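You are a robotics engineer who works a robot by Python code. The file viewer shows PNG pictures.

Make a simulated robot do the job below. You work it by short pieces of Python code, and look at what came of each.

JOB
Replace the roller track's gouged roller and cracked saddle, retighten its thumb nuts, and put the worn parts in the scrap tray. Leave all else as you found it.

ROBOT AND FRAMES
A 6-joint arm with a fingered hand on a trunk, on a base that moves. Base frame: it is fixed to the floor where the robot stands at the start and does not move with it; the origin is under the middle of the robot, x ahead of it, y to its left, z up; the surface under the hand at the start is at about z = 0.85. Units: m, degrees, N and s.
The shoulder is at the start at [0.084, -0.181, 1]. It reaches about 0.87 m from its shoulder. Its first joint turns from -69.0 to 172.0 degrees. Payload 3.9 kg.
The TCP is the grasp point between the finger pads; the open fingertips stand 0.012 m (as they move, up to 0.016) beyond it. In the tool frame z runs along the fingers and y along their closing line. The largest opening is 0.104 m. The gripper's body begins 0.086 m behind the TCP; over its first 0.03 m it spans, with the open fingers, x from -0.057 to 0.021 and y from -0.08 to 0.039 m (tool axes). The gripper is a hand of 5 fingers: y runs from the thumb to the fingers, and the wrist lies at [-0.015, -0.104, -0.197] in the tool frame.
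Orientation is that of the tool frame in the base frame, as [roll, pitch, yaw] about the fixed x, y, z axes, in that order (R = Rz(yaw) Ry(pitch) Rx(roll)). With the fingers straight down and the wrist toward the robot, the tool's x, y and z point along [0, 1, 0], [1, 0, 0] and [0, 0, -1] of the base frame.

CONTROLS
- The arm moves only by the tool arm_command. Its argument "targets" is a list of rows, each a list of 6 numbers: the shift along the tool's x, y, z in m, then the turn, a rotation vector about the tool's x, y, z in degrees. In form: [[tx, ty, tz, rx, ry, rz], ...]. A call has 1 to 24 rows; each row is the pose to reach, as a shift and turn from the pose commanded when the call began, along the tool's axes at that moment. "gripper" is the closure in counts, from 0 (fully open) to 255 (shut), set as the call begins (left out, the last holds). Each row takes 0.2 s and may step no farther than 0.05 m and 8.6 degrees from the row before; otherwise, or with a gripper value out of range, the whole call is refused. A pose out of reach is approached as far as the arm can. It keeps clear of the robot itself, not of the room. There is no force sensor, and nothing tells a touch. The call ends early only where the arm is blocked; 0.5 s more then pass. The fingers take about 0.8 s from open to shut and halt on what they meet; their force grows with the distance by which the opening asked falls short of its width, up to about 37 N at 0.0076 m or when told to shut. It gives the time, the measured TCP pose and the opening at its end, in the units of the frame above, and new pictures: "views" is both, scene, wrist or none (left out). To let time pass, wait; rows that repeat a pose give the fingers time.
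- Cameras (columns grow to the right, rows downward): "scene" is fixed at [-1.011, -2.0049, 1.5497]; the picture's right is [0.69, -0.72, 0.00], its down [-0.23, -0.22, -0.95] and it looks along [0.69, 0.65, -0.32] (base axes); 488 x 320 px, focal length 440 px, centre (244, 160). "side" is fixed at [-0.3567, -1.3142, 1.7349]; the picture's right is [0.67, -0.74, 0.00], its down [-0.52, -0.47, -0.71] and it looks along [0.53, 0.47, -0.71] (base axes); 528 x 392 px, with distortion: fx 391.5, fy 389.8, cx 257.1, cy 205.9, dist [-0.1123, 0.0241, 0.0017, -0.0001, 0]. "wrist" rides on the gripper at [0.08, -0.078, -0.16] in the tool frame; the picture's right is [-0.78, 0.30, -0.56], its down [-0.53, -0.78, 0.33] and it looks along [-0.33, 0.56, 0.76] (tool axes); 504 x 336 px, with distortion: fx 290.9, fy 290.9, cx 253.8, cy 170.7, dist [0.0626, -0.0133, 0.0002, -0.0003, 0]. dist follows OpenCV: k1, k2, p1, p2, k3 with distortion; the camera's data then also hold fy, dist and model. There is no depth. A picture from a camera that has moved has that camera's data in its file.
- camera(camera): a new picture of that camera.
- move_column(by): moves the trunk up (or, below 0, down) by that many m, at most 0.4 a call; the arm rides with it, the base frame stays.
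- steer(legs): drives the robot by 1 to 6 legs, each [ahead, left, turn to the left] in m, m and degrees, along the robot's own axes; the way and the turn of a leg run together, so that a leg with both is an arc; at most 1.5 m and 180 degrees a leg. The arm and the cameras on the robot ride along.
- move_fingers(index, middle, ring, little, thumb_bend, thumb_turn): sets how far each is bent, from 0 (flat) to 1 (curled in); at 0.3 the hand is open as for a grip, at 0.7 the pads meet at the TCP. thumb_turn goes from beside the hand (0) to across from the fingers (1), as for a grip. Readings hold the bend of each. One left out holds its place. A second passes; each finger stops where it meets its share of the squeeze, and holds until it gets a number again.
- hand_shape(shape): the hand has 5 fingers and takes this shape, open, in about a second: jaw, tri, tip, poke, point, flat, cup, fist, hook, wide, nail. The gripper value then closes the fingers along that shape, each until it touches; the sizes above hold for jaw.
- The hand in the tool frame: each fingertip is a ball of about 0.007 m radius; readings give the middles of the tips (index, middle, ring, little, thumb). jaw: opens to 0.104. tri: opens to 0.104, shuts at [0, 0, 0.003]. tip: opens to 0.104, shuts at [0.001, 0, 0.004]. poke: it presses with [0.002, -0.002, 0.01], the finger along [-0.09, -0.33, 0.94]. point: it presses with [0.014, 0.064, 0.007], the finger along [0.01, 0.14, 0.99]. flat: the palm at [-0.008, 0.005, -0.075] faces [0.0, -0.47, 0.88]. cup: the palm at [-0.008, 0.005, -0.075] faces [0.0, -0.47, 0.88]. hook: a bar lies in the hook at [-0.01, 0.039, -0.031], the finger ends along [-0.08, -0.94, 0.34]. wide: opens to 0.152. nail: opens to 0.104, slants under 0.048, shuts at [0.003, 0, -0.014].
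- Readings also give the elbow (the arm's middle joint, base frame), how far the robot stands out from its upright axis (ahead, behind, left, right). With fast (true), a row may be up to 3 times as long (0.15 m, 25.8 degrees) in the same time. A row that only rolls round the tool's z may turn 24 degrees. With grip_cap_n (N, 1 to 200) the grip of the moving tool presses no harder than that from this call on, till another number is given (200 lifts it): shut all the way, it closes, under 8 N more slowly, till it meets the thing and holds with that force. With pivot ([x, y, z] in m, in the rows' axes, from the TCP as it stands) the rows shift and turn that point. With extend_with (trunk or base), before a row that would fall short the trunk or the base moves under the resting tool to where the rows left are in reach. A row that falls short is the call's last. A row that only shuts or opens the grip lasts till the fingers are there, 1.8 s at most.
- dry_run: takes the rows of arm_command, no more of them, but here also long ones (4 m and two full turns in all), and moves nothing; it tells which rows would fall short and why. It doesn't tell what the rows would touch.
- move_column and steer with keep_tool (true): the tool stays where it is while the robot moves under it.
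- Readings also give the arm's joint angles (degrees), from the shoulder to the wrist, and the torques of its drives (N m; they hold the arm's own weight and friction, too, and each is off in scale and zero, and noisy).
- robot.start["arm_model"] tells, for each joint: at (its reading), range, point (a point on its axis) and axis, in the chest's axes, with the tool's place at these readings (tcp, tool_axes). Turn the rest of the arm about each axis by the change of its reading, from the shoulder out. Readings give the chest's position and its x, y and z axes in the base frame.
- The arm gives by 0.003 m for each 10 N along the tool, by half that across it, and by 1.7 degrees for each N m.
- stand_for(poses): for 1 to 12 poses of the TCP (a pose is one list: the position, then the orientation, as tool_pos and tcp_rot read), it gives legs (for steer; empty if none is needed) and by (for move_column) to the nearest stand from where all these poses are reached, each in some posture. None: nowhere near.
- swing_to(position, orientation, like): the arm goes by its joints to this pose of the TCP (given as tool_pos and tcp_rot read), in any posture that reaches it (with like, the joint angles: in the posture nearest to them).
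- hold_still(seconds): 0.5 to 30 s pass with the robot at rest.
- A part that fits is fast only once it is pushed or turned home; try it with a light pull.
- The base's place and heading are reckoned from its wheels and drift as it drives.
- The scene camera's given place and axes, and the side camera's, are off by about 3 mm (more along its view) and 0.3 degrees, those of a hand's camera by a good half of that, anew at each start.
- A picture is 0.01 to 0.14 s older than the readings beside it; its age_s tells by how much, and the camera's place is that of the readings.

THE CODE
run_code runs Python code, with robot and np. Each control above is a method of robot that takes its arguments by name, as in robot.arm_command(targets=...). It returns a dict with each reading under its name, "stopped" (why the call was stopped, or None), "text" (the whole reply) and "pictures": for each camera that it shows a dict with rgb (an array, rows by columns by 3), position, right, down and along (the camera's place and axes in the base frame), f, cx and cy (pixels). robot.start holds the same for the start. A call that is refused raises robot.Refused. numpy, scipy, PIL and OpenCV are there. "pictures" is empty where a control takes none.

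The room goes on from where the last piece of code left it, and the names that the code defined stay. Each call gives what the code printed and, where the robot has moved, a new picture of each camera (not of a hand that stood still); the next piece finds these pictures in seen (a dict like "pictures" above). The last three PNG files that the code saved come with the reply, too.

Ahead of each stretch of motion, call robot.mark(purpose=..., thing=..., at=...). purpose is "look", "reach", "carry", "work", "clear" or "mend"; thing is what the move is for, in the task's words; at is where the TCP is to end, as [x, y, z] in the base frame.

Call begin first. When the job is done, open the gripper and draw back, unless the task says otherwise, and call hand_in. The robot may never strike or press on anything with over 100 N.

Request:
begin()

```text
The code runs in /workdir/runs/start0.
clock: 0.0
tool_pos: [0.2556, -0.3602, 1.1107]
tcp_rot: [180.0, 0.0, 90.0]
grip_width: 0.1035
shape: jaw
bend: [0.3, 0.3, 0.3, 0.3, 0.3, 0.97]
fingertips: [[0.007, 0.0574, 0.0036], [-0.0112, 0.0589, 0.0034], [-0.0282, 0.0592, 0.0002], [-0.0427, 0.0571, -0.0187], [0.0007, -0.0591, 0.0023]]
joint angles: [82.5, 120.7, 0.0, 129.8, 130.9, -95.0, 33.4]
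joint torques: [-1.65, 4.11, 0.08, -4.39, -1.0, 0.62, 0.03]
elbow: [-0.0555, -0.4662, 1.0973]
trunk travel left (down, up): [-0.124, 0.333]
robot x, y, heading: [-0.0017, 0.0005, 0.1]
stands out: [0.333, 0.284, 0.284, 0.55]
chest position: [0.0471, -0.0035, 1.0098]
chest axes: [[0.9587, 0.001, -0.2843], [0.0, 1.0, 0.0036], [0.2843, -0.0034, 0.9587]]
at 0 s; pictures: scene, wrist, side
```

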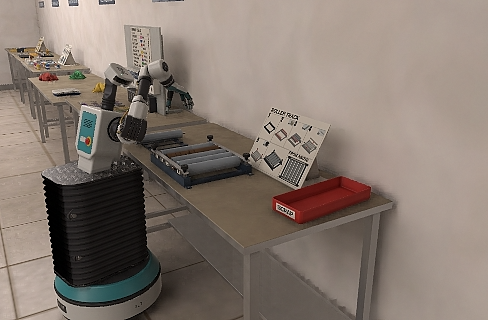

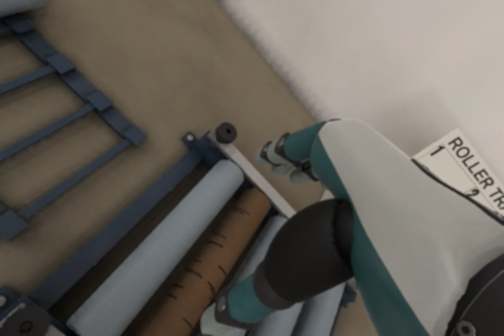

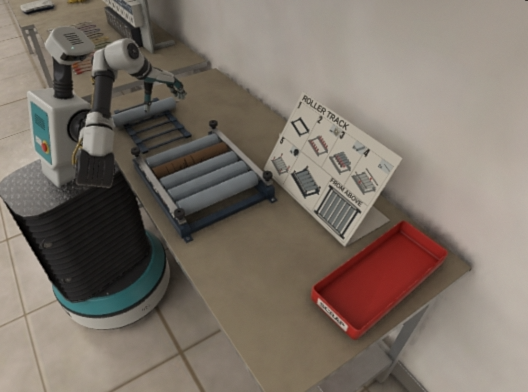

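```python
from PIL import Image
import cv2, json
print(robot.start.keys())
print(robot.start['arm_model'])
P=robot.start['pictures']
for k,v in P.items():
    print(k,{a:b for a,b in v.items() if a!='rgb'})
def up(img,box,s,name):
    x0,y0,x1,y1=box
    im=Image.fromarray(img).crop(box).resize(((x1-x0)*s,(y1-y0)*s),Image.BICUBIC)
    im.save(name)
up(P['side']['rgb'],(255,85,415,255),7,'a.png')
up(P['side']['rgb'],(100,85,290,250),6,'b.png')
up(P['scene']['rgb'],(130,95,340,200),6,'c.png')
```

```text
dict_keys(['stopped', 'text', 'clock', 'tool_pos', 'tcp_rot', 'grip_width', 'shape', 'bend', 'fingertips', 'joint angles', 'joint torques', 'elbow', 'trunk travel left (down, up)', 'robot x, y, heading', 'stands out', 'chest position', 'chest axes', 'pictures', 'arm_model'])
{'at': [82.46, 120.74, 0.0, 129.8, 130.86, -94.98, 33.41], 'range': [[-66.0, 170.0], [-23.0, 147.0], [0.0, 0.0], [2.0, 144.0], [-164.0, 164.0], [-115.0, 115.0], [-172.0, 172.0]], 'point': [[0.0389, -0.108, 0.0013], [0.0389, -0.1777, 0.0015], [-0.0115, -0.263, 0.0084], [-0.1252, -0.4618, 0.0542], [-0.0932, -0.4279, 0.1443], [0.0146, -0.3655, 0.3197], [0.0588, -0.3658, 0.2871]], 'axis': [[-0.001, -1.0, 0.0034], [-0.1305, -0.0033, -0.9914], [0.0, 0.0, 0.0], [-0.8516, 0.5124, 0.1104], [0.4252, 0.5522, 0.7171], [0.3254, -0.8326, 0.4482], [0.8044, -0.0054, -0.594]], 'slides': [False, False, False, False, False, False, False], 'tcp': [0.1709, -0.3518, 0.1603], 'tool_axes': [[0.002, 1.0, -0.0063], [0.9585, -0.0002, 0.285], [0.285, -0.0066, -0.9585]]}
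scene {'position': array([-1.011 , -2.0049,  1.5497]), 'right': array([ 0.6891, -0.7247,  0.    ]), 'down': array([-0.2308, -0.2194, -0.9479]), 'along': array([ 0.687 ,  0.6532, -0.3185]), 'f': 439.6, 'cx': 244.0, 'cy': 160.0, 'age_s': 0.126}
wrist {'position': array([ 0.1795, -0.2811,  1.2723]), 'right': array([ 0.295 , -0.7768,  0.5565]), 'down': array([-0.777 , -0.5339, -0.3334]), 'along': array([ 0.5561, -0.3341, -0.7611]), 'f': 290.9, 'cx': 253.8, 'cy': 170.7, 'fy': 290.9, 'dist': array([ 0.0626, -0.0133,  0.0002, -0.0003,  0.    ]), 'model': 'radial', 'age_s': 0.108}
side {'position': array([-0.3567, -1.3142,  1.7349]), 'right': array([ 0.6683, -0.7439,  0.    ]), 'down': array([-0.5248, -0.4714, -0.7088]), 'along': array([ 0.5273,  0.4737, -0.7054]), 'f': 391.5, 'cx': 257.1, 'cy': 205.9, 'fy': 389.8, 'dist': array([-1.123e-01,  2.410e-02,  1.700e-03, -1.000e-04,  0.000e+00]), 'model': 'radial', 'age_s': 0.115}
at 0 s; pictures: a.png, b.png, c.png
```

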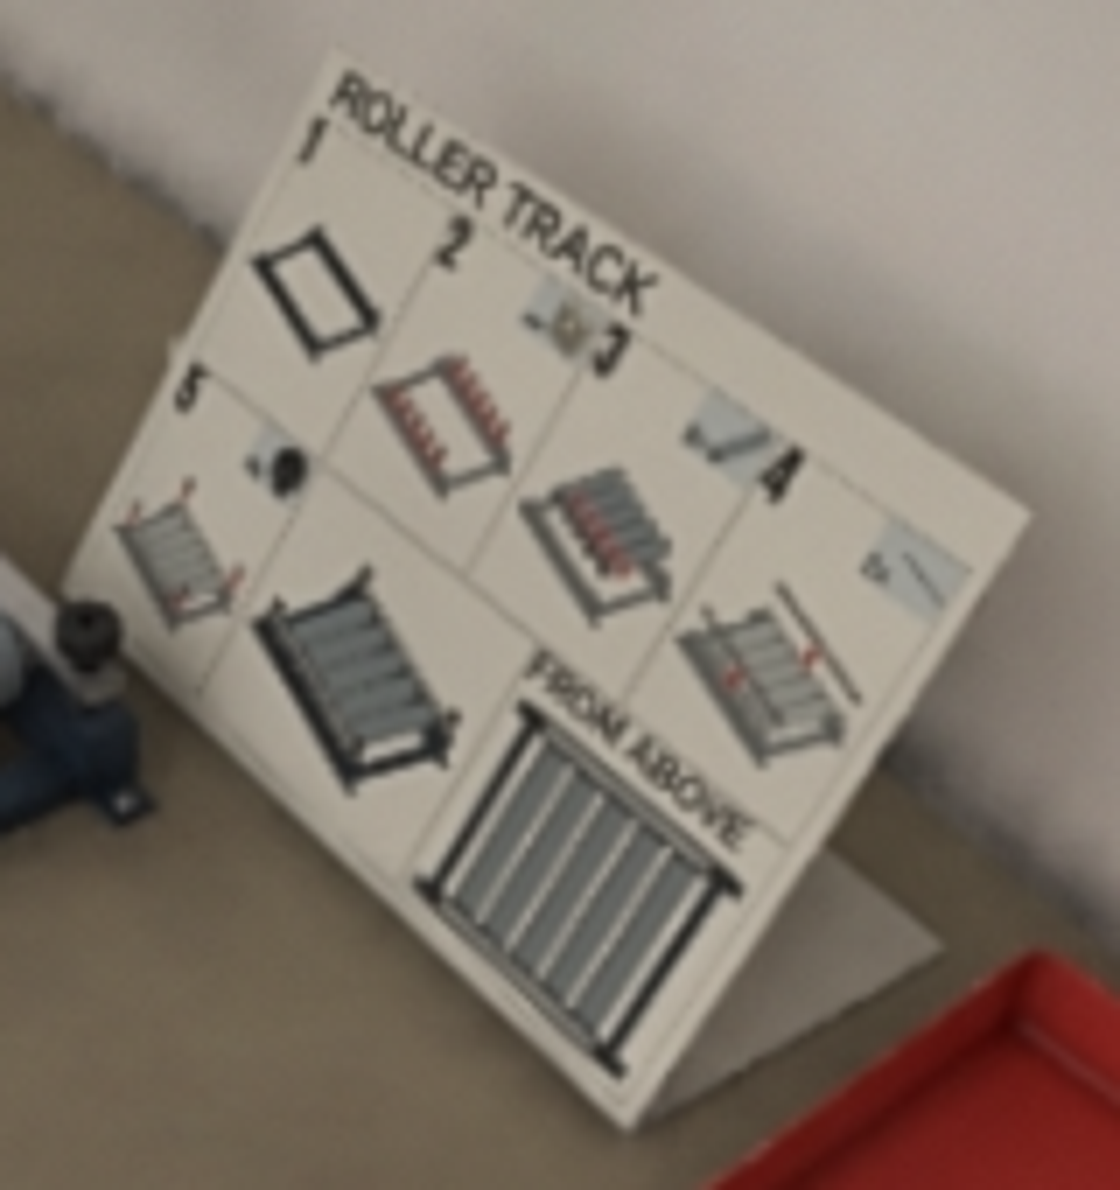

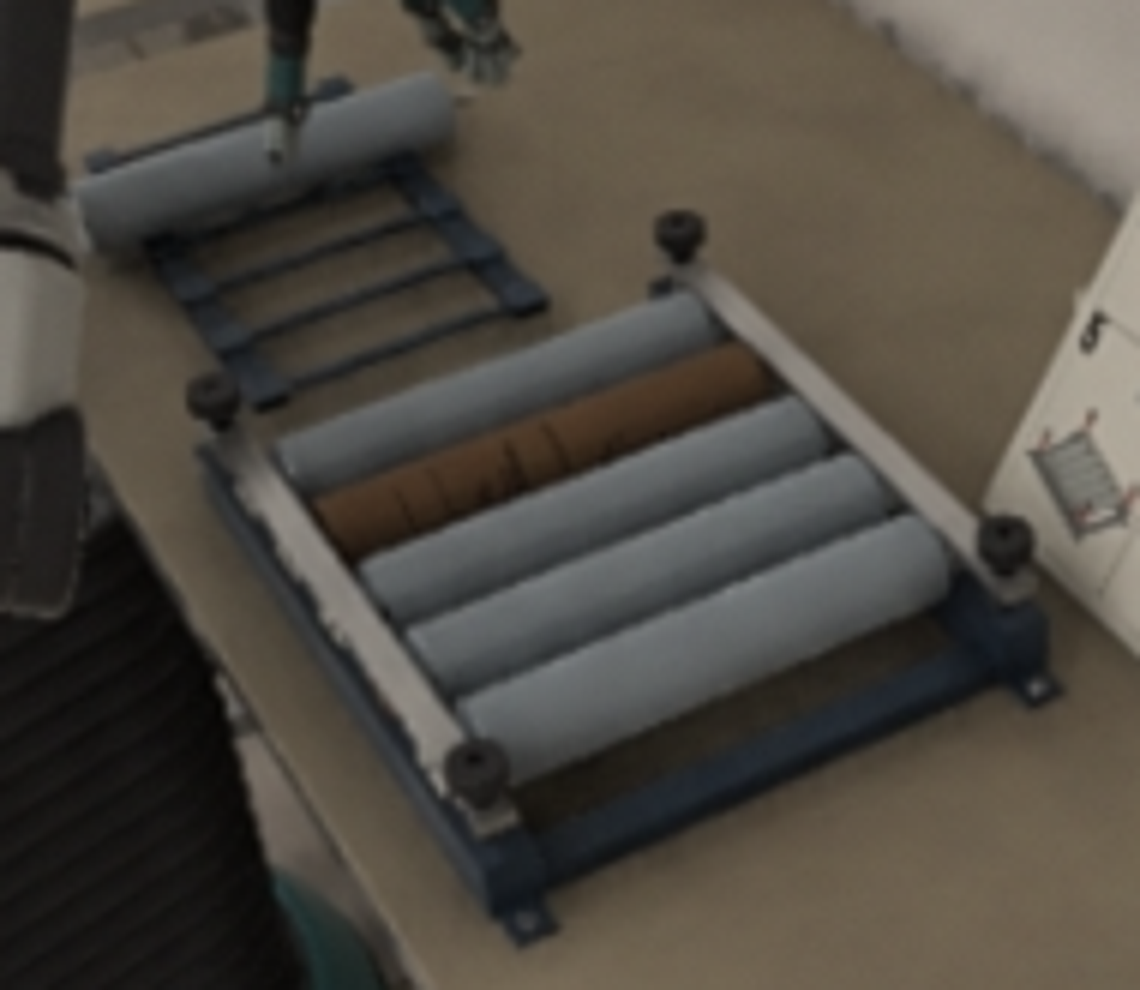

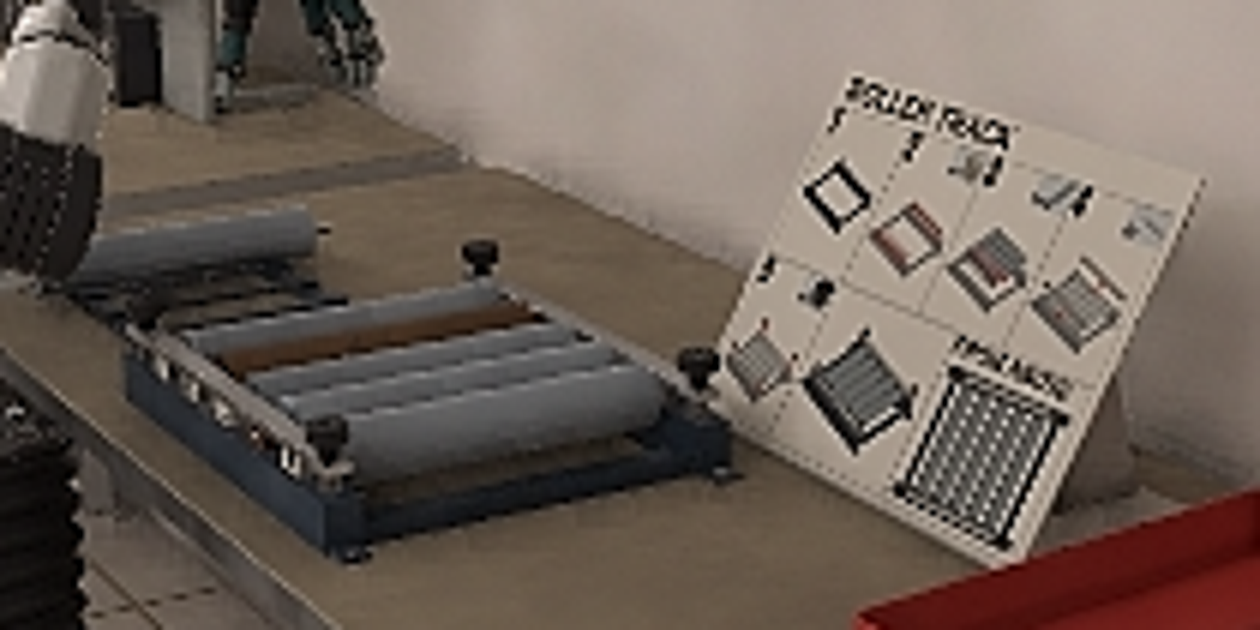

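```python
up(P['scene']['rgb'],(140,135,210,195),16,'a.png')
up(P['wrist']['rgb'],(0,0,360,336),3,'b.png')
up(P['side']['rgb'],(0,0,260,220),5,'c.png')
```

```text
at 0 s; pictures: a.png, b.png, c.png
```

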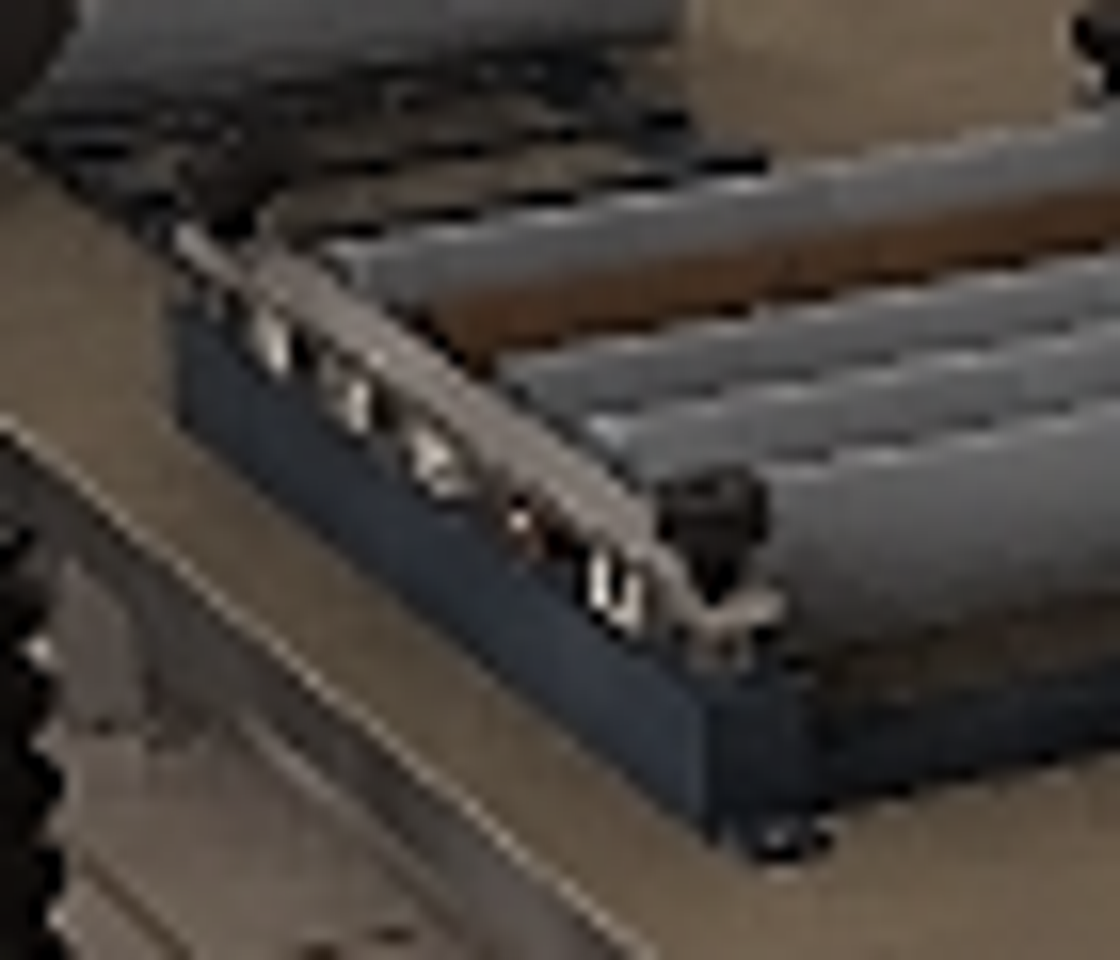

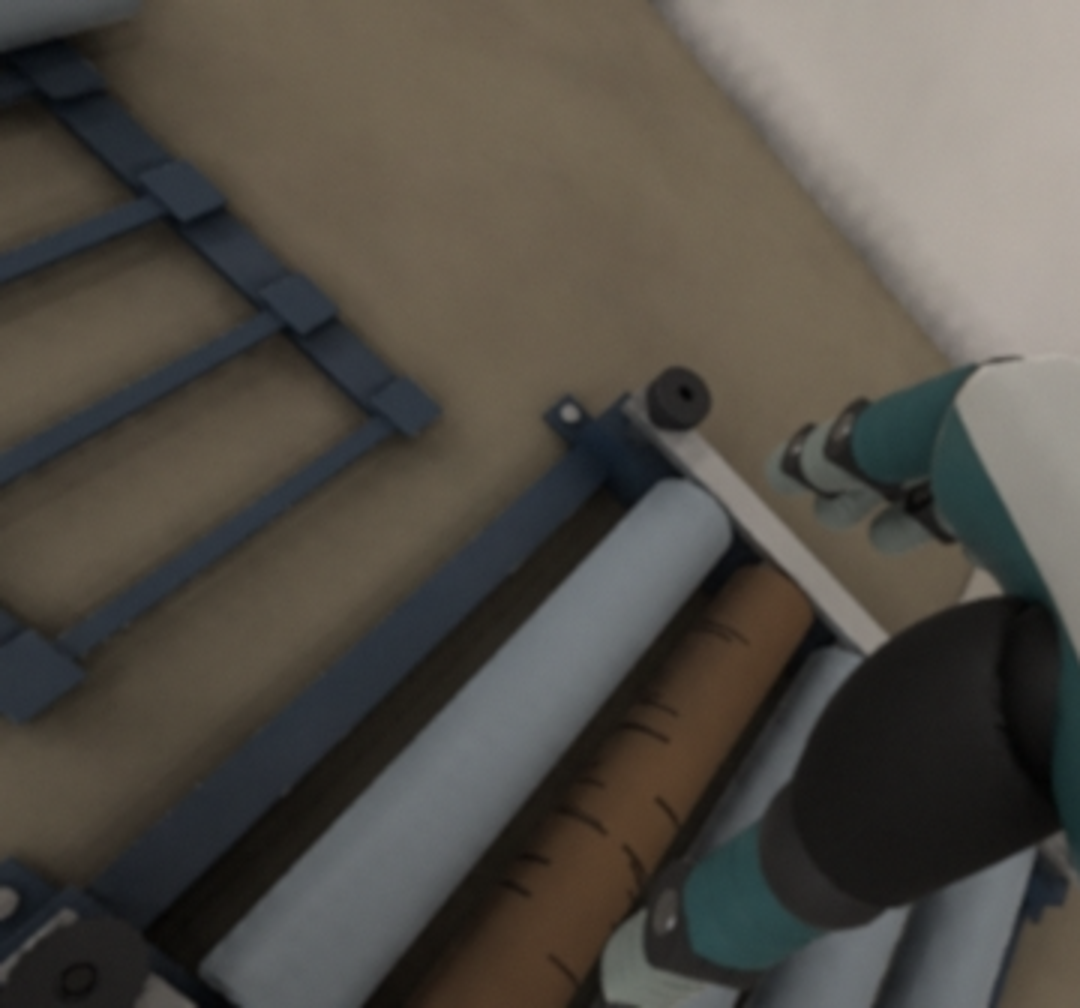

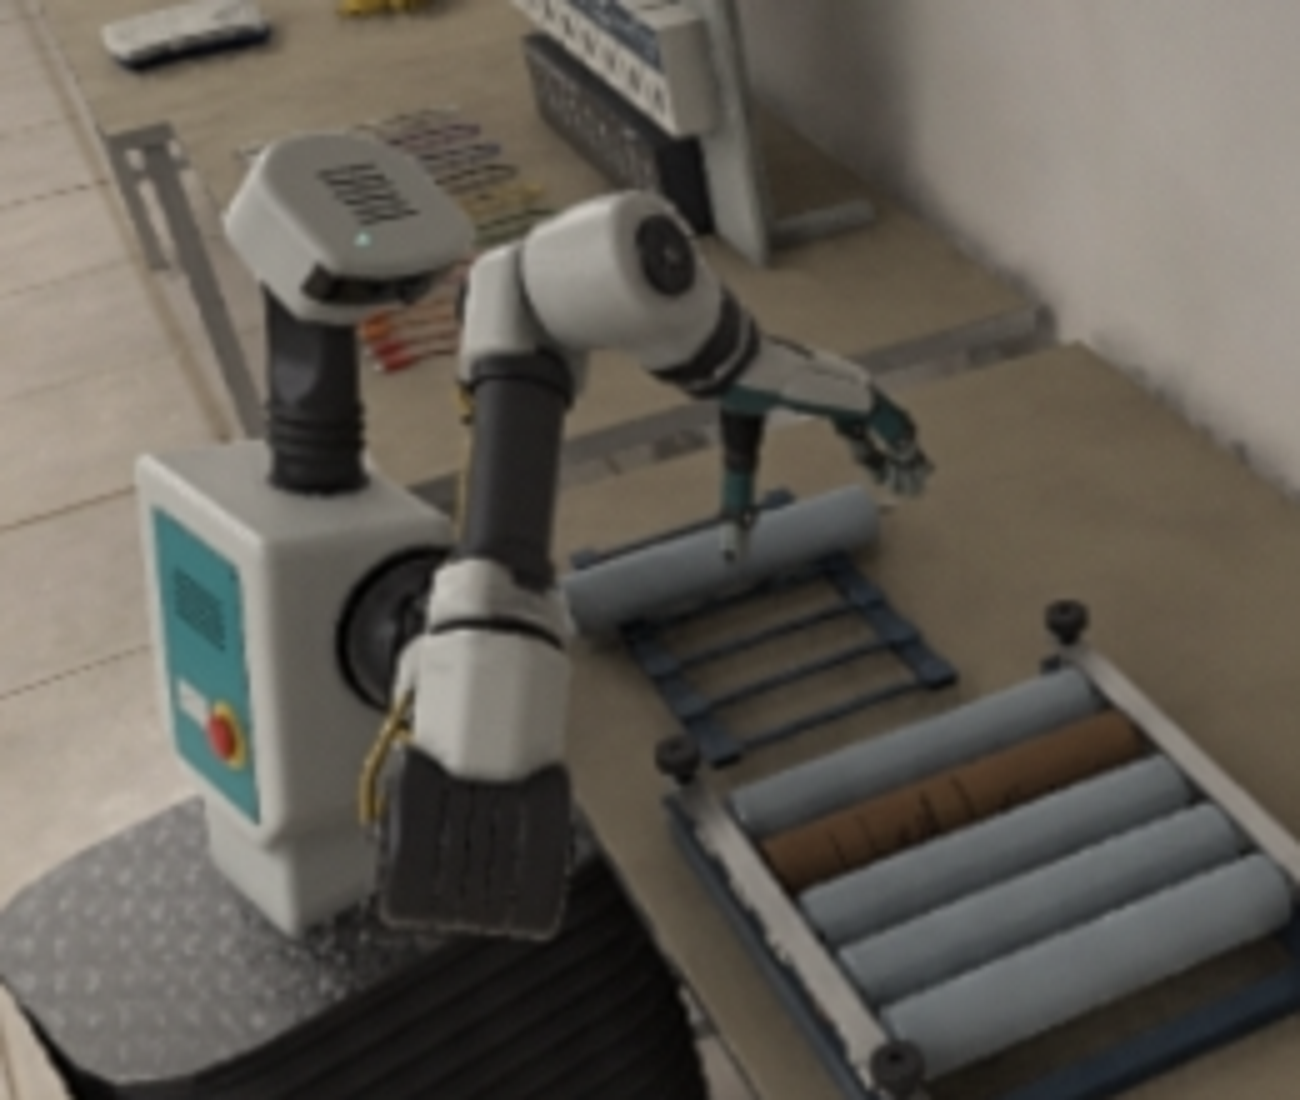

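```python
from scipy.spatial.transform import Rotation as Rot
from scipy.optimize import least_squares
np.set_printoptions(precision=4,suppress=True,linewidth=150)
def camKD(c):
    K=np.array([[c['f'],0,c['cx']],[0,c.get('fy',c['f']),c['cy']],[0,0,1.]])
    D=np.array(c.get('dist',np.zeros(5)),float)
    return K,D
def camR(c):
    R=np.array([c['right'],c['down'],c['along']],float)
    u,s,vt=np.linalg.svd(R); return u@vt
def ray(c,uv):
    K,D=camKD(c)
    p=cv2.undistortPoints(np.array([[uv]],float),K,D)[0,0]
    d=camR(c).T@np.array([p[0],p[1],1.])
    return np.array(c['position'],float),d/np.linalg.norm(d)
def proj(c,X):
    K,D=camKD(c); X=np.atleast_2d(np.array(X,float))
    Xc=(X-c['position'])@camR(c).T
    p,_=cv2.projectPoints(Xc.reshape(-1,1,3),np.zeros(3),np.zeros(3),K,D)
    return p.reshape(-1,2)
def onz(c,uv,z):
    o,d=ray(c,uv); return o+d*(z-o[2])/d[2]
def tri(obs):
    A=np.zeros((3,3));b=np.zeros(3)
    for c,uv in obs:
        o,d=ray(c,uv);M=np.eye(3)-np.outer(d,d);A+=M;b+=M@o
    X=np.linalg.solve(A,b)
    r=least_squares(lambda X:np.concatenate([proj(c,X)[0]-uv for c,uv in obs]),X)
    return r.x,r.fun
S0,C0,W0=P['side'],P['scene'],P['wrist']
def sb(u,v): return (100+u/6-.5,85+v/6-.5)
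def cc(u,v): return (130+u/6-.5,95+v/6-.5)
def wb(u,v): return (u/3-.5,v/3-.5)
print('FL nut top',tri([(S0,sb(680,225)),(C0,cc(480,247)),(W0,wb(684,395))]))
print('NL nut top',tri([(S0,sb(212,388)),(W0,wb(78,980))]))
print('NR nut top',tri([(S0,sb(477,762)),(C0,cc(327,424))]))
print('FR nut top',tri([(S0,sb(1005,537)),(C0,cc(699,356))]))
print('foot NR',tri([(S0,sb(527,920)),(C0,cc(352,553))]))
print('foot FR',tri([(S0,sb(1038,688)),(C0,cc(722,473))]))
print('foot FL',tri([(S0,sb(660,288)),(W0,wb(569,412))]))
for n,uv in dict(trayA=(312,291),trayB=(403,222),trayC=(448,254),trayD=(356,331)).items(): print(n,onz(S0,uv,0.89))
for n,uv in dict(tab1=(215,69),tab2=(472,267),tab3=(262,390),tab4=(113,163),boardL=(264,168),boardR=(344,246)).items(): print(n,onz(S0,uv,0.85))
print(tri([(S0,(403,222)),(C0,(341,177))]),tri([(S0,(448,254)),(C0,(371,187))]))
print(tri([(S0,(302,92)),(C0,(271,107))]),tri([(S0,(402,158)),(C0,(330,124))]))
```

```text
FL nut top (array([ 0.4539, -0.3639,  0.9419]), array([-0.4014,  0.1216, -0.2825,  0.7132,  0.2799, -0.2005]))
NL nut top (array([ 0.1639, -0.2868,  0.942 ]), array([ 0.504 , -0.1091, -0.0707,  0.049 ]))
NR nut top (array([ 0.0677, -0.6361,  0.9474]), array([-0.1126, -0.0045,  0.1648,  0.0219]))
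FR nut top (array([ 0.3591, -0.7133,  0.9463]), array([ 0.1484, -0.018 , -0.2144,  0.0244]))
foot NR (array([ 0.0604, -0.6647,  0.8615]), array([ 0.0762,  0.0016, -0.1077, -0.0117]))
foot FR (array([ 0.3512, -0.7452,  0.8631]), array([ 0.0841, -0.0105, -0.1178,  0.0142]))
foot FL (array([ 0.4567, -0.3289,  0.8712]), array([-1.3522,  1.5715,  0.5909, -0.6367]))
trayA [ 0.1401 -1.0541  0.89  ]
trayB [ 0.5152 -1.1161  0.89  ]
trayC [ 0.4894 -1.2708  0.89  ]
trayD [ 0.1194 -1.1983  0.89  ]
tab1 [0.8992 0.1017 0.85  ]
tab2 [ 0.531  -1.3425  0.85  ]
tab3 [-0.1183 -1.1146  0.85  ]
tab4 [ 0.1183 -0.1759  0.85  ]
boardL [ 0.464  -0.6099  0.85  ]
boardR [ 0.3504 -1.0202  0.85  ]
(array([ 0.5047, -1.1188,  0.9006]), array([ 0.1452, -0.0481, -0.1984,  0.0913])) (array([ 0.4717, -1.272 ,  0.9082]), array([ 0.1885, -0.0704, -0.2539,  0.14  ]))
(array([ 0.5929, -0.657 ,  1.1163]), array([ 0.2513, -0.0581, -0.3738,  0.0999])) (array([ 0.4845, -1.0629,  1.1211]), array([ 0.0386, -0.0148, -0.0582,  0.0304]))
at 0 s; pictures: none, as the robot has not moved
```

```python
ang=np.radians(-14.9)
U=np.array([np.cos(ang),np.sin(ang),0]);V=np.array([-np.sin(ang),np.cos(ang),0]);Z=np.array([0,0,1.])
O=np.array([0.2612,-0.500,0])
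def T2B(u,v,z): return O+u*U+v*V+z*Z
def B2T(X): X=np.array(X)-O; return np.array([X@U,X@V,X[...,2]]).T
def rect(c,z,ur,vr,res=0.001,grid=0.05):
    us=np.arange(ur[1],ur[0],-res);vs=np.arange(vr[1],vr[0],-res)
    uu,vv=np.meshgrid(us,vs,indexing='ij')
    X=O+uu[...,None]*U+vv[...,None]*V+z*Z
    p=proj(c,X.reshape(-1,3)).reshape(uu.shape+(2,)).astype(np.float32)
    im=cv2.remap(np.ascontiguousarray(c['rgb']),p[...,0],p[...,1],cv2.INTER_CUBIC)
    Xc=(X-c['position'])@camR(c).T
    im[(Xc[...,2]<=0)|(np.hypot(Xc[...,0],Xc[...,1])>1.4*Xc[...,2])]=0
    im=np.clip(255*(im/255.)**0.75,0,255).astype(np.uint8)
    if grid:
        for g in np.arange(np.ceil(ur[0]/grid),np.floor(ur[1]/grid)+1)*grid:
            r=int(round((ur[1]-g)/res));cv2.line(im,(0,r),(8,r),(255,255,0),1);cv2.putText(im,'%.3f'%g,(10,r+4),0,0.4,(255,255,0),1)
            for h in np.arange(np.ceil(vr[0]/grid),np.floor(vr[1]/grid)+1)*grid:
                cv2.circle(im,(int(round((vr[1]-h)/res)),r),1,(255,255,0),-1)
        for h in np.arange(np.ceil(vr[0]/grid),np.floor(vr[1]/grid)+1)*grid:
            q=int(round((vr[1]-h)/res));cv2.line(im,(q,0),(q,8),(255,255,0),1);cv2.putText(im,'%.3f'%h,(q-18,22),0,0.4,(255,255,0),1)
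    return im
def save(im,n): Image.fromarray(im).save(n)
save(rect(S0,0.856,(-0.35,0.55),(-0.9,0.9),0.00125,0.1),'a.png')
up(C0['rgb'],(20,40,260,320),4,'b.png')
save(rect(W0,0.856,(-0.25,0.55),(-0.3,0.7),0.001,0.1),'c.png')
print(B2T([0,0,0]))
```

```text
[-0.381  0.416  0.   ]
at 0 s; pictures: a.png, b.png, c.png
```

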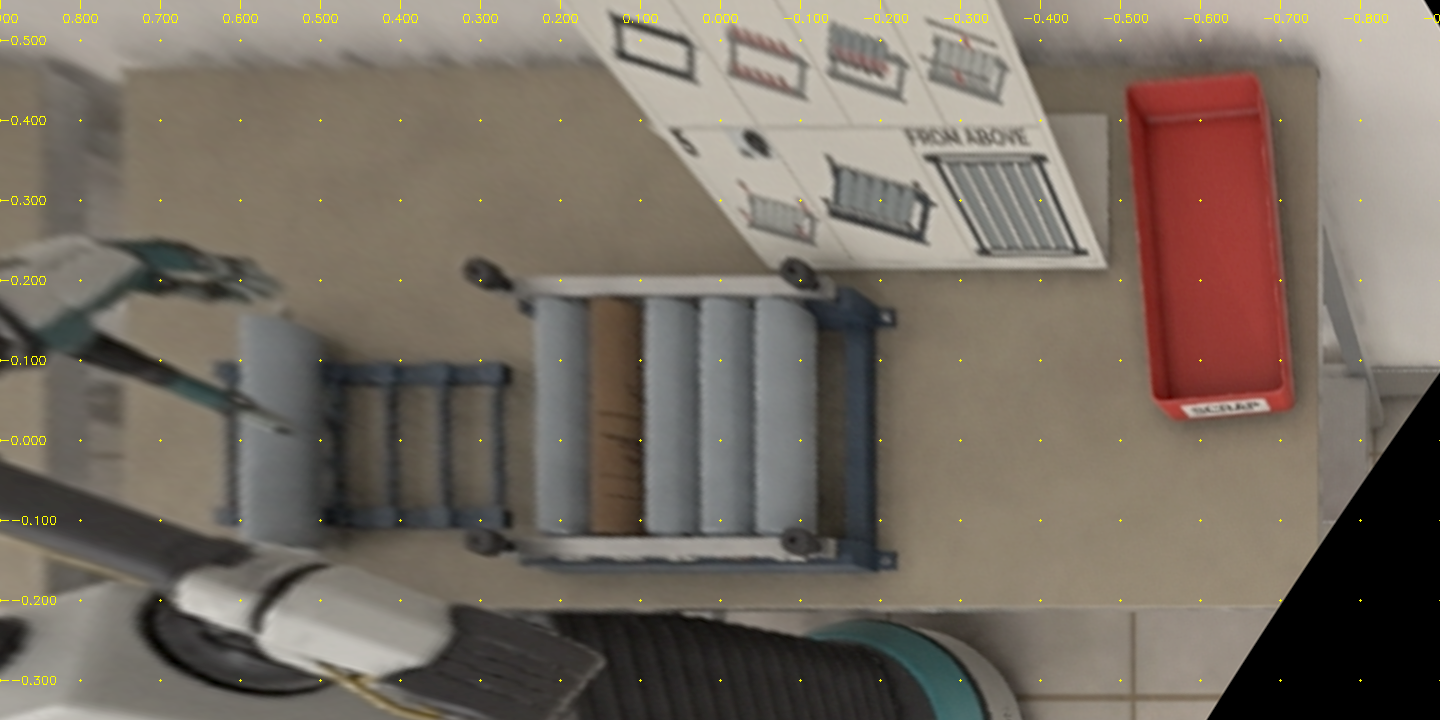

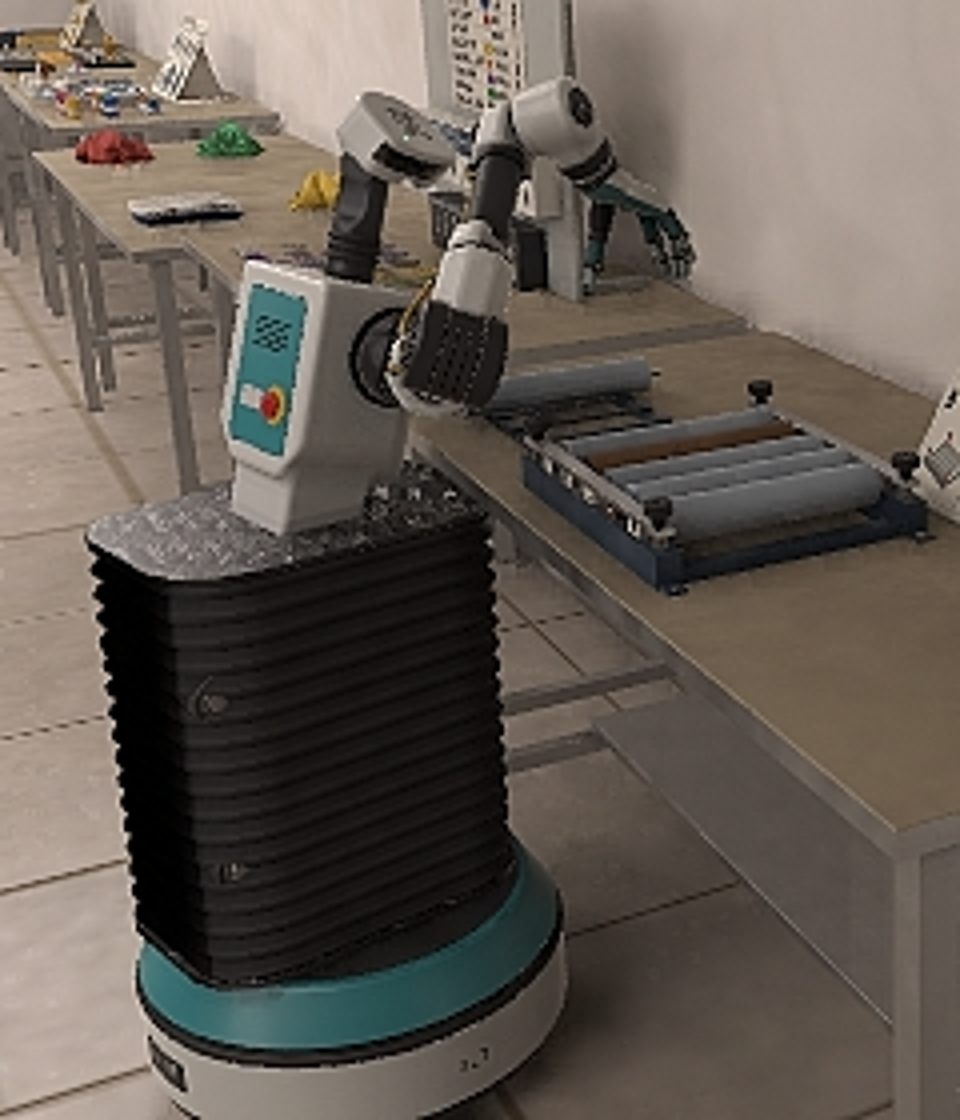

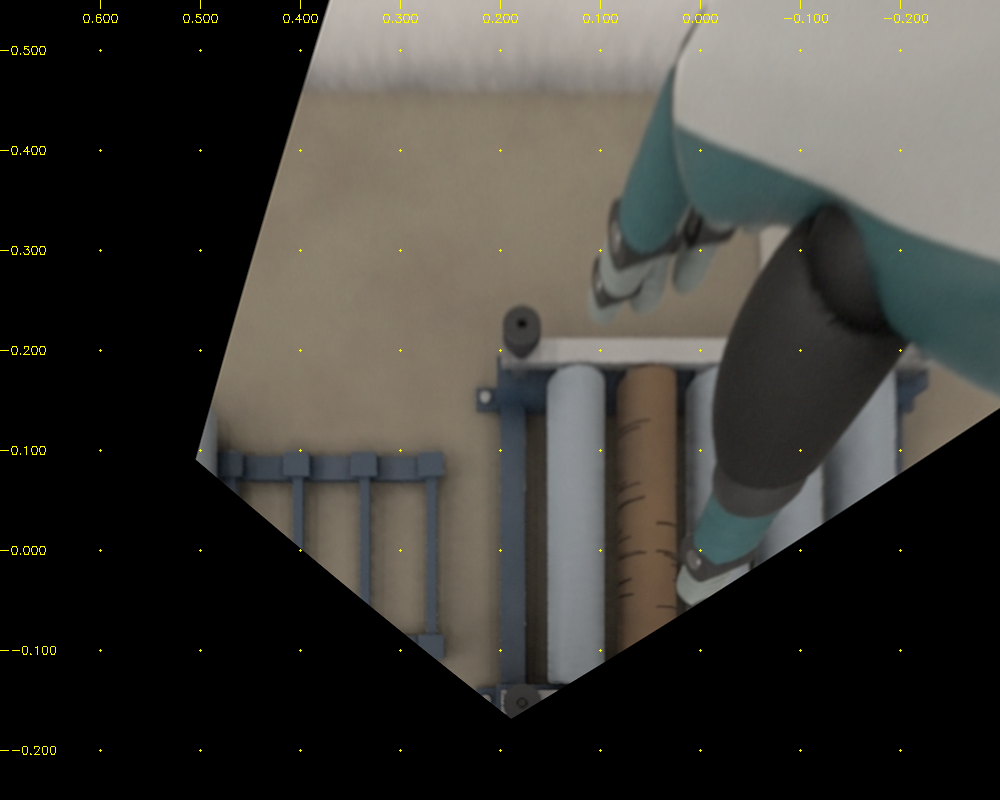

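```python
AM=robot.start['arm_model']
q0=np.array(AM['at']);QR=np.array(AM['range']);PT=np.array(AM['point']);AX=np.array(AM['axis'])
TCP0=np.array(AM['tcp']);TR0=np.array(AM['tool_axes']).T
u_,s_,vt_=np.linalg.svd(TR0);TR0=u_@vt_
ACT=[0,1,3,4,5,6]
def rv(a,deg):
    a=np.array(a,float);a=a/np.linalg.norm(a);t=np.radians(deg)
    K=np.array([[0,-a[2],a[1]],[a[2],0,-a[0]],[-a[1],a[0],0]])
    return np.eye(3)+np.sin(t)*K+(1-np.cos(t))*K@K
def fk_c(q,full=False):
    R=np.eye(3);t=np.zeros(3);pts=[];axs=[]
    for i in ACT:
        pts.append(R@PT[i]+t);axs.append(R@AX[i])
        Ri=rv(AX[i],q[i]-q0[i]);ti=PT[i]-Ri@PT[i]
        t=R@ti+t;R=R@Ri
    if full: return R@TCP0+t,R@TR0,np.array(pts),np.array(axs)
    return R@TCP0+t,R@TR0
def chest(r): 
    R=np.array(r['chest axes']).T;u_,s_,vt_=np.linalg.svd(R);return np.array(r['chest position']),u_@vt_
CH0=chest(robot.start)
p,R,pts,axs=fk_c(q0,True)
print(CH0[0]+CH0[1]@p,(CH0[1]@R))
print((CH0[0]+pts@CH0[1].T))
print('in tool frame',(pts-p)@R, axs@R)
def ik(pos,R,ch,qs,it=60):
    pc=ch[1].T@(np.array(pos)-ch[0]);Rc=ch[1].T@R
    q=np.array(qs,float).copy()
    for k in range(it):
        p,Rr,pts,axs=fk_c(q,True)
        e=np.r_[pc-p,0.3*Rot.from_matrix(Rc@Rr.T).as_rotvec()]
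        if np.linalg.norm(e)<1e-5:break
        J=np.vstack([np.cross(axs,p-pts).T,0.3*axs.T])
        dq=np.degrees(J.T@np.linalg.solve(J@J.T+1e-5*np.eye(6),e))
        m=np.abs(dq).max()
        if m>20:dq*=20/m
        q[ACT]+=dq
    return q,np.linalg.norm(e)
def margin(q): return min(min(q[i]-QR[i,0],QR[i,1]-q[i]) for i in ACT)
def Rdown(psi):
    # fingers straight down; psi = heading (deg, base frame) of the tool y axis (thumb -> fingers)
    return rv([0,0,1],psi)@np.array([[0,1,0],[1,0,0],[0,0,-1.]])
def rpy(R): return Rot.from_matrix(R).as_euler('xyz',degrees=True)
def Rof(r): return Rot.from_euler('xyz',r['tcp_rot'],degrees=True).as_matrix()
NUT=dict(NL=T2B(-.15,.181,.94),FL=T2B(.15,.181,.94),NR=T2B(-.15,-.181,.94),FR=T2B(.15,-.181,.94))
poses=[]
for k,n in NUT.items():
    for psi in (-15,75): poses.append(list(n)+list(rpy(Rdown(psi))))
print(robot.stand_for(poses=poses)['text'])
poses+= [list(T2B(0.22,-0.6,0.93))+list(rpy(Rdown(-105))),list(T2B(0,0.53,0.9))+list(rpy(Rdown(75)))]
print(robot.stand_for(poses=poses)['text'])
```

```text
[ 0.2565 -0.3557  1.1136] [[ 0.0002  1.      0.0007]
 [ 1.     -0.0002 -0.003 ]
 [-0.003   0.0007 -1.    ]]
[[ 0.0848 -0.1115  0.9996]
 [ 0.0848 -0.1812  0.9995]
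 [-0.0575 -0.4656  1.0957]
 [-0.0012 -0.432   1.1731]
 [ 0.152  -0.3701  1.3108]
 [ 0.1851 -0.3702  1.267 ]]
in tool frame [[ 0.2445 -0.1719  0.1132]
 [ 0.1748 -0.1718  0.1134]
 [-0.1099 -0.314   0.018 ]
 [-0.0765 -0.2577 -0.0594]
 [-0.015  -0.1044 -0.1972]
 [-0.015  -0.0713 -0.1534]] [[-1.      0.0002  0.0031]
 [ 0.0027 -0.4076  0.9131]
 [ 0.51   -0.7849 -0.3519]
 [ 0.5485  0.6119 -0.5698]
 [-0.8347  0.4398 -0.3314]
 [-0.      0.6017  0.7986]]
legs: None
by: None
legs: None
by: None
at 0 s; pictures: scene, wrist, side
```

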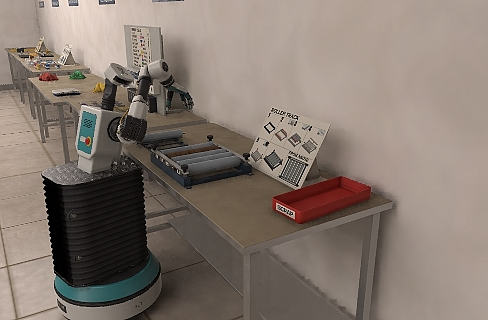

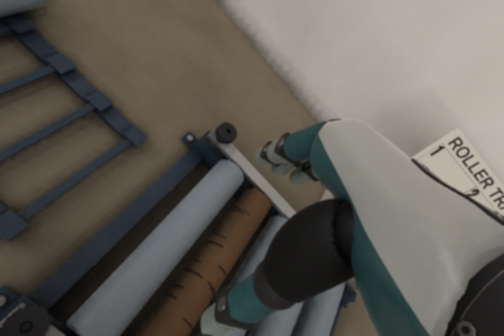

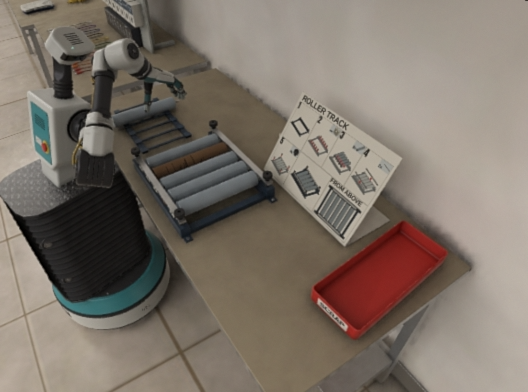

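```python
def mkch(x,y,h,z,tilt,dx=0.047):
    R=rv([0,0,1],h)@rv([0,1,0],tilt)
    return np.array([x,y,0])+rv([0,0,1],h)@np.array([dx,0,z]),R
# analytic-ish: wrist centre IK then wrist angles
WR=np.array([-0.015,-0.1044,-0.1972])
def all_ik(pos,R,ch):
    sols=[]
    for s in ([40,60,0,90,90,-60,0],[0,30,0,90,0,60,0],[82,120,0,130,130,-95,33],[-30,30,0,100,-90,60,90],[120,30,0,100,0,-60,0],[30,100,0,60,-90,60,-90]):
        q,e=ik(pos,R,ch,s)
        if e<1e-3:
            for qq in (q,q+np.array([0,0,0,0,180,-2*q[5],180])):
                qq=(qq+180)%360-180
                q2,e2=ik(pos,R,ch,qq,5)
                if e2<1e-3 and margin(q2)>0 and not any(np.abs(q2-t).max()<1 for t in sols): sols.append(q2)
    return sols
def elbow(q,ch): return ch[0]+ch[1]@fk_c(q,True)[2][2]
for nm,ch in (('now',CH0),('up',mkch(0,0,0,1.25,5,0.02))):
  for k in ('NL','FR'):
    print(nm,k)
    for psi in range(-150,181,30):
        ss=all_ik(NUT[k],Rdown(psi),ch)
        print('  ',psi,[(list(np.round(s[ACT]).astype(int).tolist()),round(elbow(s,ch)[2],2)) for s in ss])
```

```text
now NL
   -150 []
   -120 []
   -90 []
   -60 []
   -30 []
   0 []
   30 []
   60 []
   90 []
   120 []
   150 []
   180 []
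now FR
   -150 [([-9, 122, 65, 100, -103, 128], np.float64(1.14)), ([-15, 122, 36, -83, 103, -79], np.float64(1.13))]
   -120 [([20, 102, 84, 66, -108, 107], np.float64(1.07)), ([13, 112, 59, -106, 97, -94], np.float64(1.12))]
   -90 []
   -60 []
   -30 []
   0 []
   30 []
   60 []
   90 []
   120 []
   150 []
   180 []
up NL
   -150 [([-45, 141, 139, -80, 55, 31], np.float64(1.39))]
   -120 []
   -90 []
   -60 []
   -30 []
   0 []
   30 []
   60 []
   90 []
   120 []
   150 []
   180 [([-34, 109, 133, -78, 76, 41], np.float64(1.31))]
up FR
   -150 [([47, 48, 41, -1, -109, 109], np.float64(1.1)), ([-66, 128, 55, 124, -70, 132], np.float64(1.29))]
   -120 [([-42, 110, 81, 80, -66, 130], np.float64(1.31)), ([-48, 114, 54, -82, 61, -77], np.float64(1.31)), ([22, 71, 61, -151, 96, -92], np.float64(1.16)), ([19, 59, 72, 20, -102, 99], np.float64(1.09))]
   -90 []
   -60 []
   -30 []
   0 []
   30 [([52, 67, 23, 76, -91, -87], np.float64(1.18))]
   60 []
   90 []
   120 []
   150 []
   180 []
at 0 s; pictures: none, as the robot has not moved
```

```python
def nrm(a): a=np.array(a,float);return a/np.linalg.norm(a)
AXn=np.array([nrm(a) if np.any(a) else a for a in AX])
def sub1(w,p,q):
    p=p-w*(w@p);q=q-w*(w@q);return np.degrees(np.arctan2(w@np.cross(p,q),p@q))
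def sub2(w1,w2,p,q):
    # rot(w1,a) rot(w2,b) p = q
    c=w1@w2;al=(c*(w2@p)-w1@q)/(c*c-1);be=(c*(w1@q)-w2@p)/(c*c-1);x=np.cross(w1,w2)
    g2=(p@p-al*al-be*be-2*al*be*c)/(x@x)
    if g2<0:return []
    out=[]
    for s in (1,-1):
        z=al*w1+be*w2+s*np.sqrt(g2)*x
        out.append((sub1(w1,z,q),sub1(w2,p,z)))
    return out
SH=PT[1];WC=PT[5]
q4s=np.arange(-30,170,0.25)
d4=np.array([np.linalg.norm(rv(AXn[3],a-q0[3])@(WC-PT[3])+PT[3]-SH) for a in q4s])
print(q4s[d4.argmax()],d4.max(),np.interp([2,90,144],q4s,d4))
i4=d4.argmax()
WRt=TR0.T@(WC-TCP0)
def wrap(a,c=0): return (a-c+180)%360-180+c
def aik(pos,R,ch,lim=True):
    pc=ch[1].T@(np.array(pos)-ch[0]);Rc=ch[1].T@R
    w=pc+Rc@WRt;d=np.linalg.norm(w-SH)
    if d>d4.max() or d<d4[-1]:return []
    out=[]
    for a4 in (np.interp(d,d4[i4:][::-1],q4s[i4:][::-1]),):
        R4=rv(AXn[3],a4-q0[3]);w4=R4@(WC-PT[3])+PT[3]-SH
        for a,b in sub2(AXn[0],AXn[1],w4,(w-SH)*np.linalg.norm(w4)/d):
            Ra=rv(AXn[0],a)@rv(AXn[1],b)@R4
            Rw=Ra.T@Rc@TR0.T
            for e,f in sub2(AXn[4],AXn[5],AXn[6],Rw@AXn[6]):
                Rr=(rv(AXn[4],e)@rv(AXn[5],f)).T@Rw
                g=sub1(AXn[6],AXn[5],Rr@AXn[5])
                q=q0+np.array([a,b,0,a4-q0[3],e,f,g]);q=wrap(q,QR.mean(1))
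                if not lim or margin(q)>0: out.append(q)
    return out
print(aik(CH0[0]+CH0[1]@TCP0,CH0[1]@TR0,CH0,False))
ch=mkch(0,0,0,1.25,5,0.02)
for psi in range(-150,181,30):
    print(psi,[np.round(s[ACT]).astype(int).tolist()+[round(float(elbow(s,ch)[2]),2)] for s in aik(NUT['FL'],Rdown(psi),ch,False)])
```

```text
19.25 0.6460893945617178 [0.6387 0.5277 0.3026]
[array([ 106.1415,   82.5792,    0.    ,  129.8   ,  126.5825, -131.4723,   57.5741]), array([ 106.1415,   82.5792,    0.    ,  129.8   ,  -53.4204,  131.4845, -122.428 ]), array([ 82.46, 120.74,   0.  , 129.8 , 130.86, -94.98,  33.41]), array([  82.46  ,  120.74  ,    0.    ,  129.8   ,  -49.142 ,   94.9921, -146.5905])]
-150 [[38, 25, 97, -16, -157, 117, 1.01], [38, 25, 97, 164, 157, -63, 1.01], [-54, 167, 97, 146, -59, 168, 1.39], [-54, 167, 97, -34, 59, -12, 1.39]]
-120 [[31, 24, 110, -25, -147, 87, 0.99], [31, 24, 110, 155, 147, -93, 0.99], [-50, 171, 110, 124, -49, 164, 1.41], [-50, 171, 110, -56, 49, -16, 1.41]]
-90 [[23, 30, 122, -12, -136, 73, 0.98], [23, 30, 122, 168, 136, -107, 0.98], [-46, 170, 122, 90, -43, 169, 1.43], [-46, 170, 122, -90, 43, -11, 1.43]]
-60 [[14, 45, 132, 15, -121, 70, 1.02], [14, 45, 132, -165, 121, -110, 1.02], [-41, 160, 132, 55, -47, 167, 1.44], [-41, 160, 132, -125, 47, -13, 1.44]]
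-30 [[3, 68, 135, 38, -90, 68, 1.13], [3, 68, 135, -142, 90, -112, 1.13], [-34, 138, 135, 33, -49, 137, 1.42], [-34, 138, 135, -147, 49, -43, 1.42]]
0 []
30 []
60 [[11, 70, 107, 98, -74, -45, 1.14], [11, 70, 107, -82, 74, 135, 1.14], [-36, 125, 107, 175, -25, -96, 1.37], [-36, 125, 107, -5, 25, 84, 1.37]]
90 [[27, 54, 94, 95, -107, -72, 1.08], [27, 54, 94, -85, 107, 108, 1.08], [-48, 138, 94, -171, -47, -129, 1.37], [-48, 138, 94, 9, 47, 51, 1.37]]
120 [[38, 43, 85, 85, -133, -97, 1.06], [38, 43, 85, -95, 133, 83, 1.06], [-55, 147, 85, -174, -62, -149, 1.36], [-55, 147, 85, 6, 62, 31, 1.36]]
150 [[43, 35, 82, 65, -152, -131, 1.05], [43, 35, 82, -115, 152, 49, 1.05], [-59, 155, 82, 176, -69, -166, 1.36], [-59, 155, 82, -4, 69, 14, 1.36]]
180 [[42, 29, 87, 25, -161, 175, 1.04], [42, 29, 87, -155, 161, -5, 1.04], [-58, 162, 87, 163, -68, 179, 1.37], [-58, 162, 87, -17, 68, -1, 1.37]]
at 0 s; pictures: none, as the robot has not moved
```

```python
A0=np.degrees(ang)
def stand(u,v,h,z,tilt,dx):
    b=T2B(u,v,0);return mkch(b[0],b[1],h+A0,z,tilt,dx)
def ranges(pos,ch,step=10,mg=4,zel=1.0):
    # continuous psi intervals (table-relative) per branch
    tr=[];done=[]
    for psi in range(-200,261,step):
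        ss=[s for s in aik(pos,Rdown(psi+A0),ch) if margin(s)>mg and s[3]>28 and elbow(s,ch)[2]>zel]
        new=[]
        for s in ss:
            m=[t for t in tr if np.abs(t[2]-s).max()<3.5*step]
            if m: new.append([m[0][0],psi,s,m[0][3]]);tr=[t for t in tr if t is not m[0]]
            else: new.append([psi,psi,s,s])
        done+=tr;tr=new
    done+=tr
    return sorted([(a,b,int(s0[1]),int(s0[5])) for a,b,s,s0 in done if b>a],key=lambda t:t[0]-t[1])
import time;t=time.time()
for z,tilt,dx,u in ((1.01,16.5,.047,-0.42),(1.01,16.5,.047,-0.5),(1.15,8,.03,-0.5),(1.3,0,0,-0.5)):
  for h in (-30,0,25):
    vv=0.178*np.cos(np.radians(h))+ (0.15 if h<0 else -0.1 if h>0 else 0)
    ch=stand(u,vv,h,z,tilt,dx)
    print(z,u,h,{k:ranges(n,ch)[:2] for k,n in NUT.items()})
print(time.time()-t)
up(S0['rgb'],(0,130,200,340),5,'a.png')
```

```text
1.01 -0.42 -30 {'NL': [], 'FL': [], 'NR': [(-20, 10, 141, -27), (10, 40, 135, 32)], 'FR': []}
1.01 -0.42 0 {'NL': [], 'FL': [], 'NR': [(-200, -160, 113, 110), (160, 200, 113, 110)], 'FR': [(20, 40, 142, 27)]}
1.01 -0.42 25 {'NL': [], 'FL': [], 'NR': [], 'FR': [(100, 190, 106, 87), (-200, -170, 135, 101)]}
1.01 -0.5 -30 {'NL': [], 'FL': [], 'NR': [], 'FR': [(-50, -10, -5, -89)]}
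1.01 -0.5 0 {'NL': [], 'FL': [], 'NR': [(110, 160, 110, 91), (110, 130, 110, -91)], 'FR': []}
1.01 -0.5 25 {'NL': [], 'FL': [], 'NR': [], 'FR': [(50, 140, 90, 84), (-60, -10, 142, -73)]}
1.15 -0.5 -30 {'NL': [], 'FL': [], 'NR': [], 'FR': [(-50, -20, -5, -76)]}
1.15 -0.5 0 {'NL': [], 'FL': [], 'NR': [(120, 160, 115, -73), (120, 160, 115, 73)], 'FR': [(40, 60, 36, -102), (40, 60, 36, 102)]}
1.15 -0.5 25 {'NL': [], 'FL': [], 'NR': [], 'FR': [(60, 150, 104, 48), (-60, -20, 141, -61)]}
1.3 -0.5 -30 {'NL': [], 'FL': [], 'NR': [(-100, 50, 2, -109), (0, 50, 30, 87)], 'FR': []}
1.3 -0.5 0 {'NL': [], 'FL': [(-10, 80, -18, -79), (50, 80, -5, 86)], 'NR': [(80, 130, 113, 33), (80, 110, 82, -62)], 'FR': [(-100, 50, 10, -96), (10, 50, 30, 78)]}
1.3 -0.5 25 {'NL': [], 'FL': [(-70, 110, -7, -106), (-70, -10, -7, 106)], 'NR': [(-180, -130, 107, -70), (-180, -130, 107, 70)], 'FR': [(-60, 100, 41, -110), (40, 100, 66, 60)]}
3.7370564937591553
at 0 s; pictures: a.png
```

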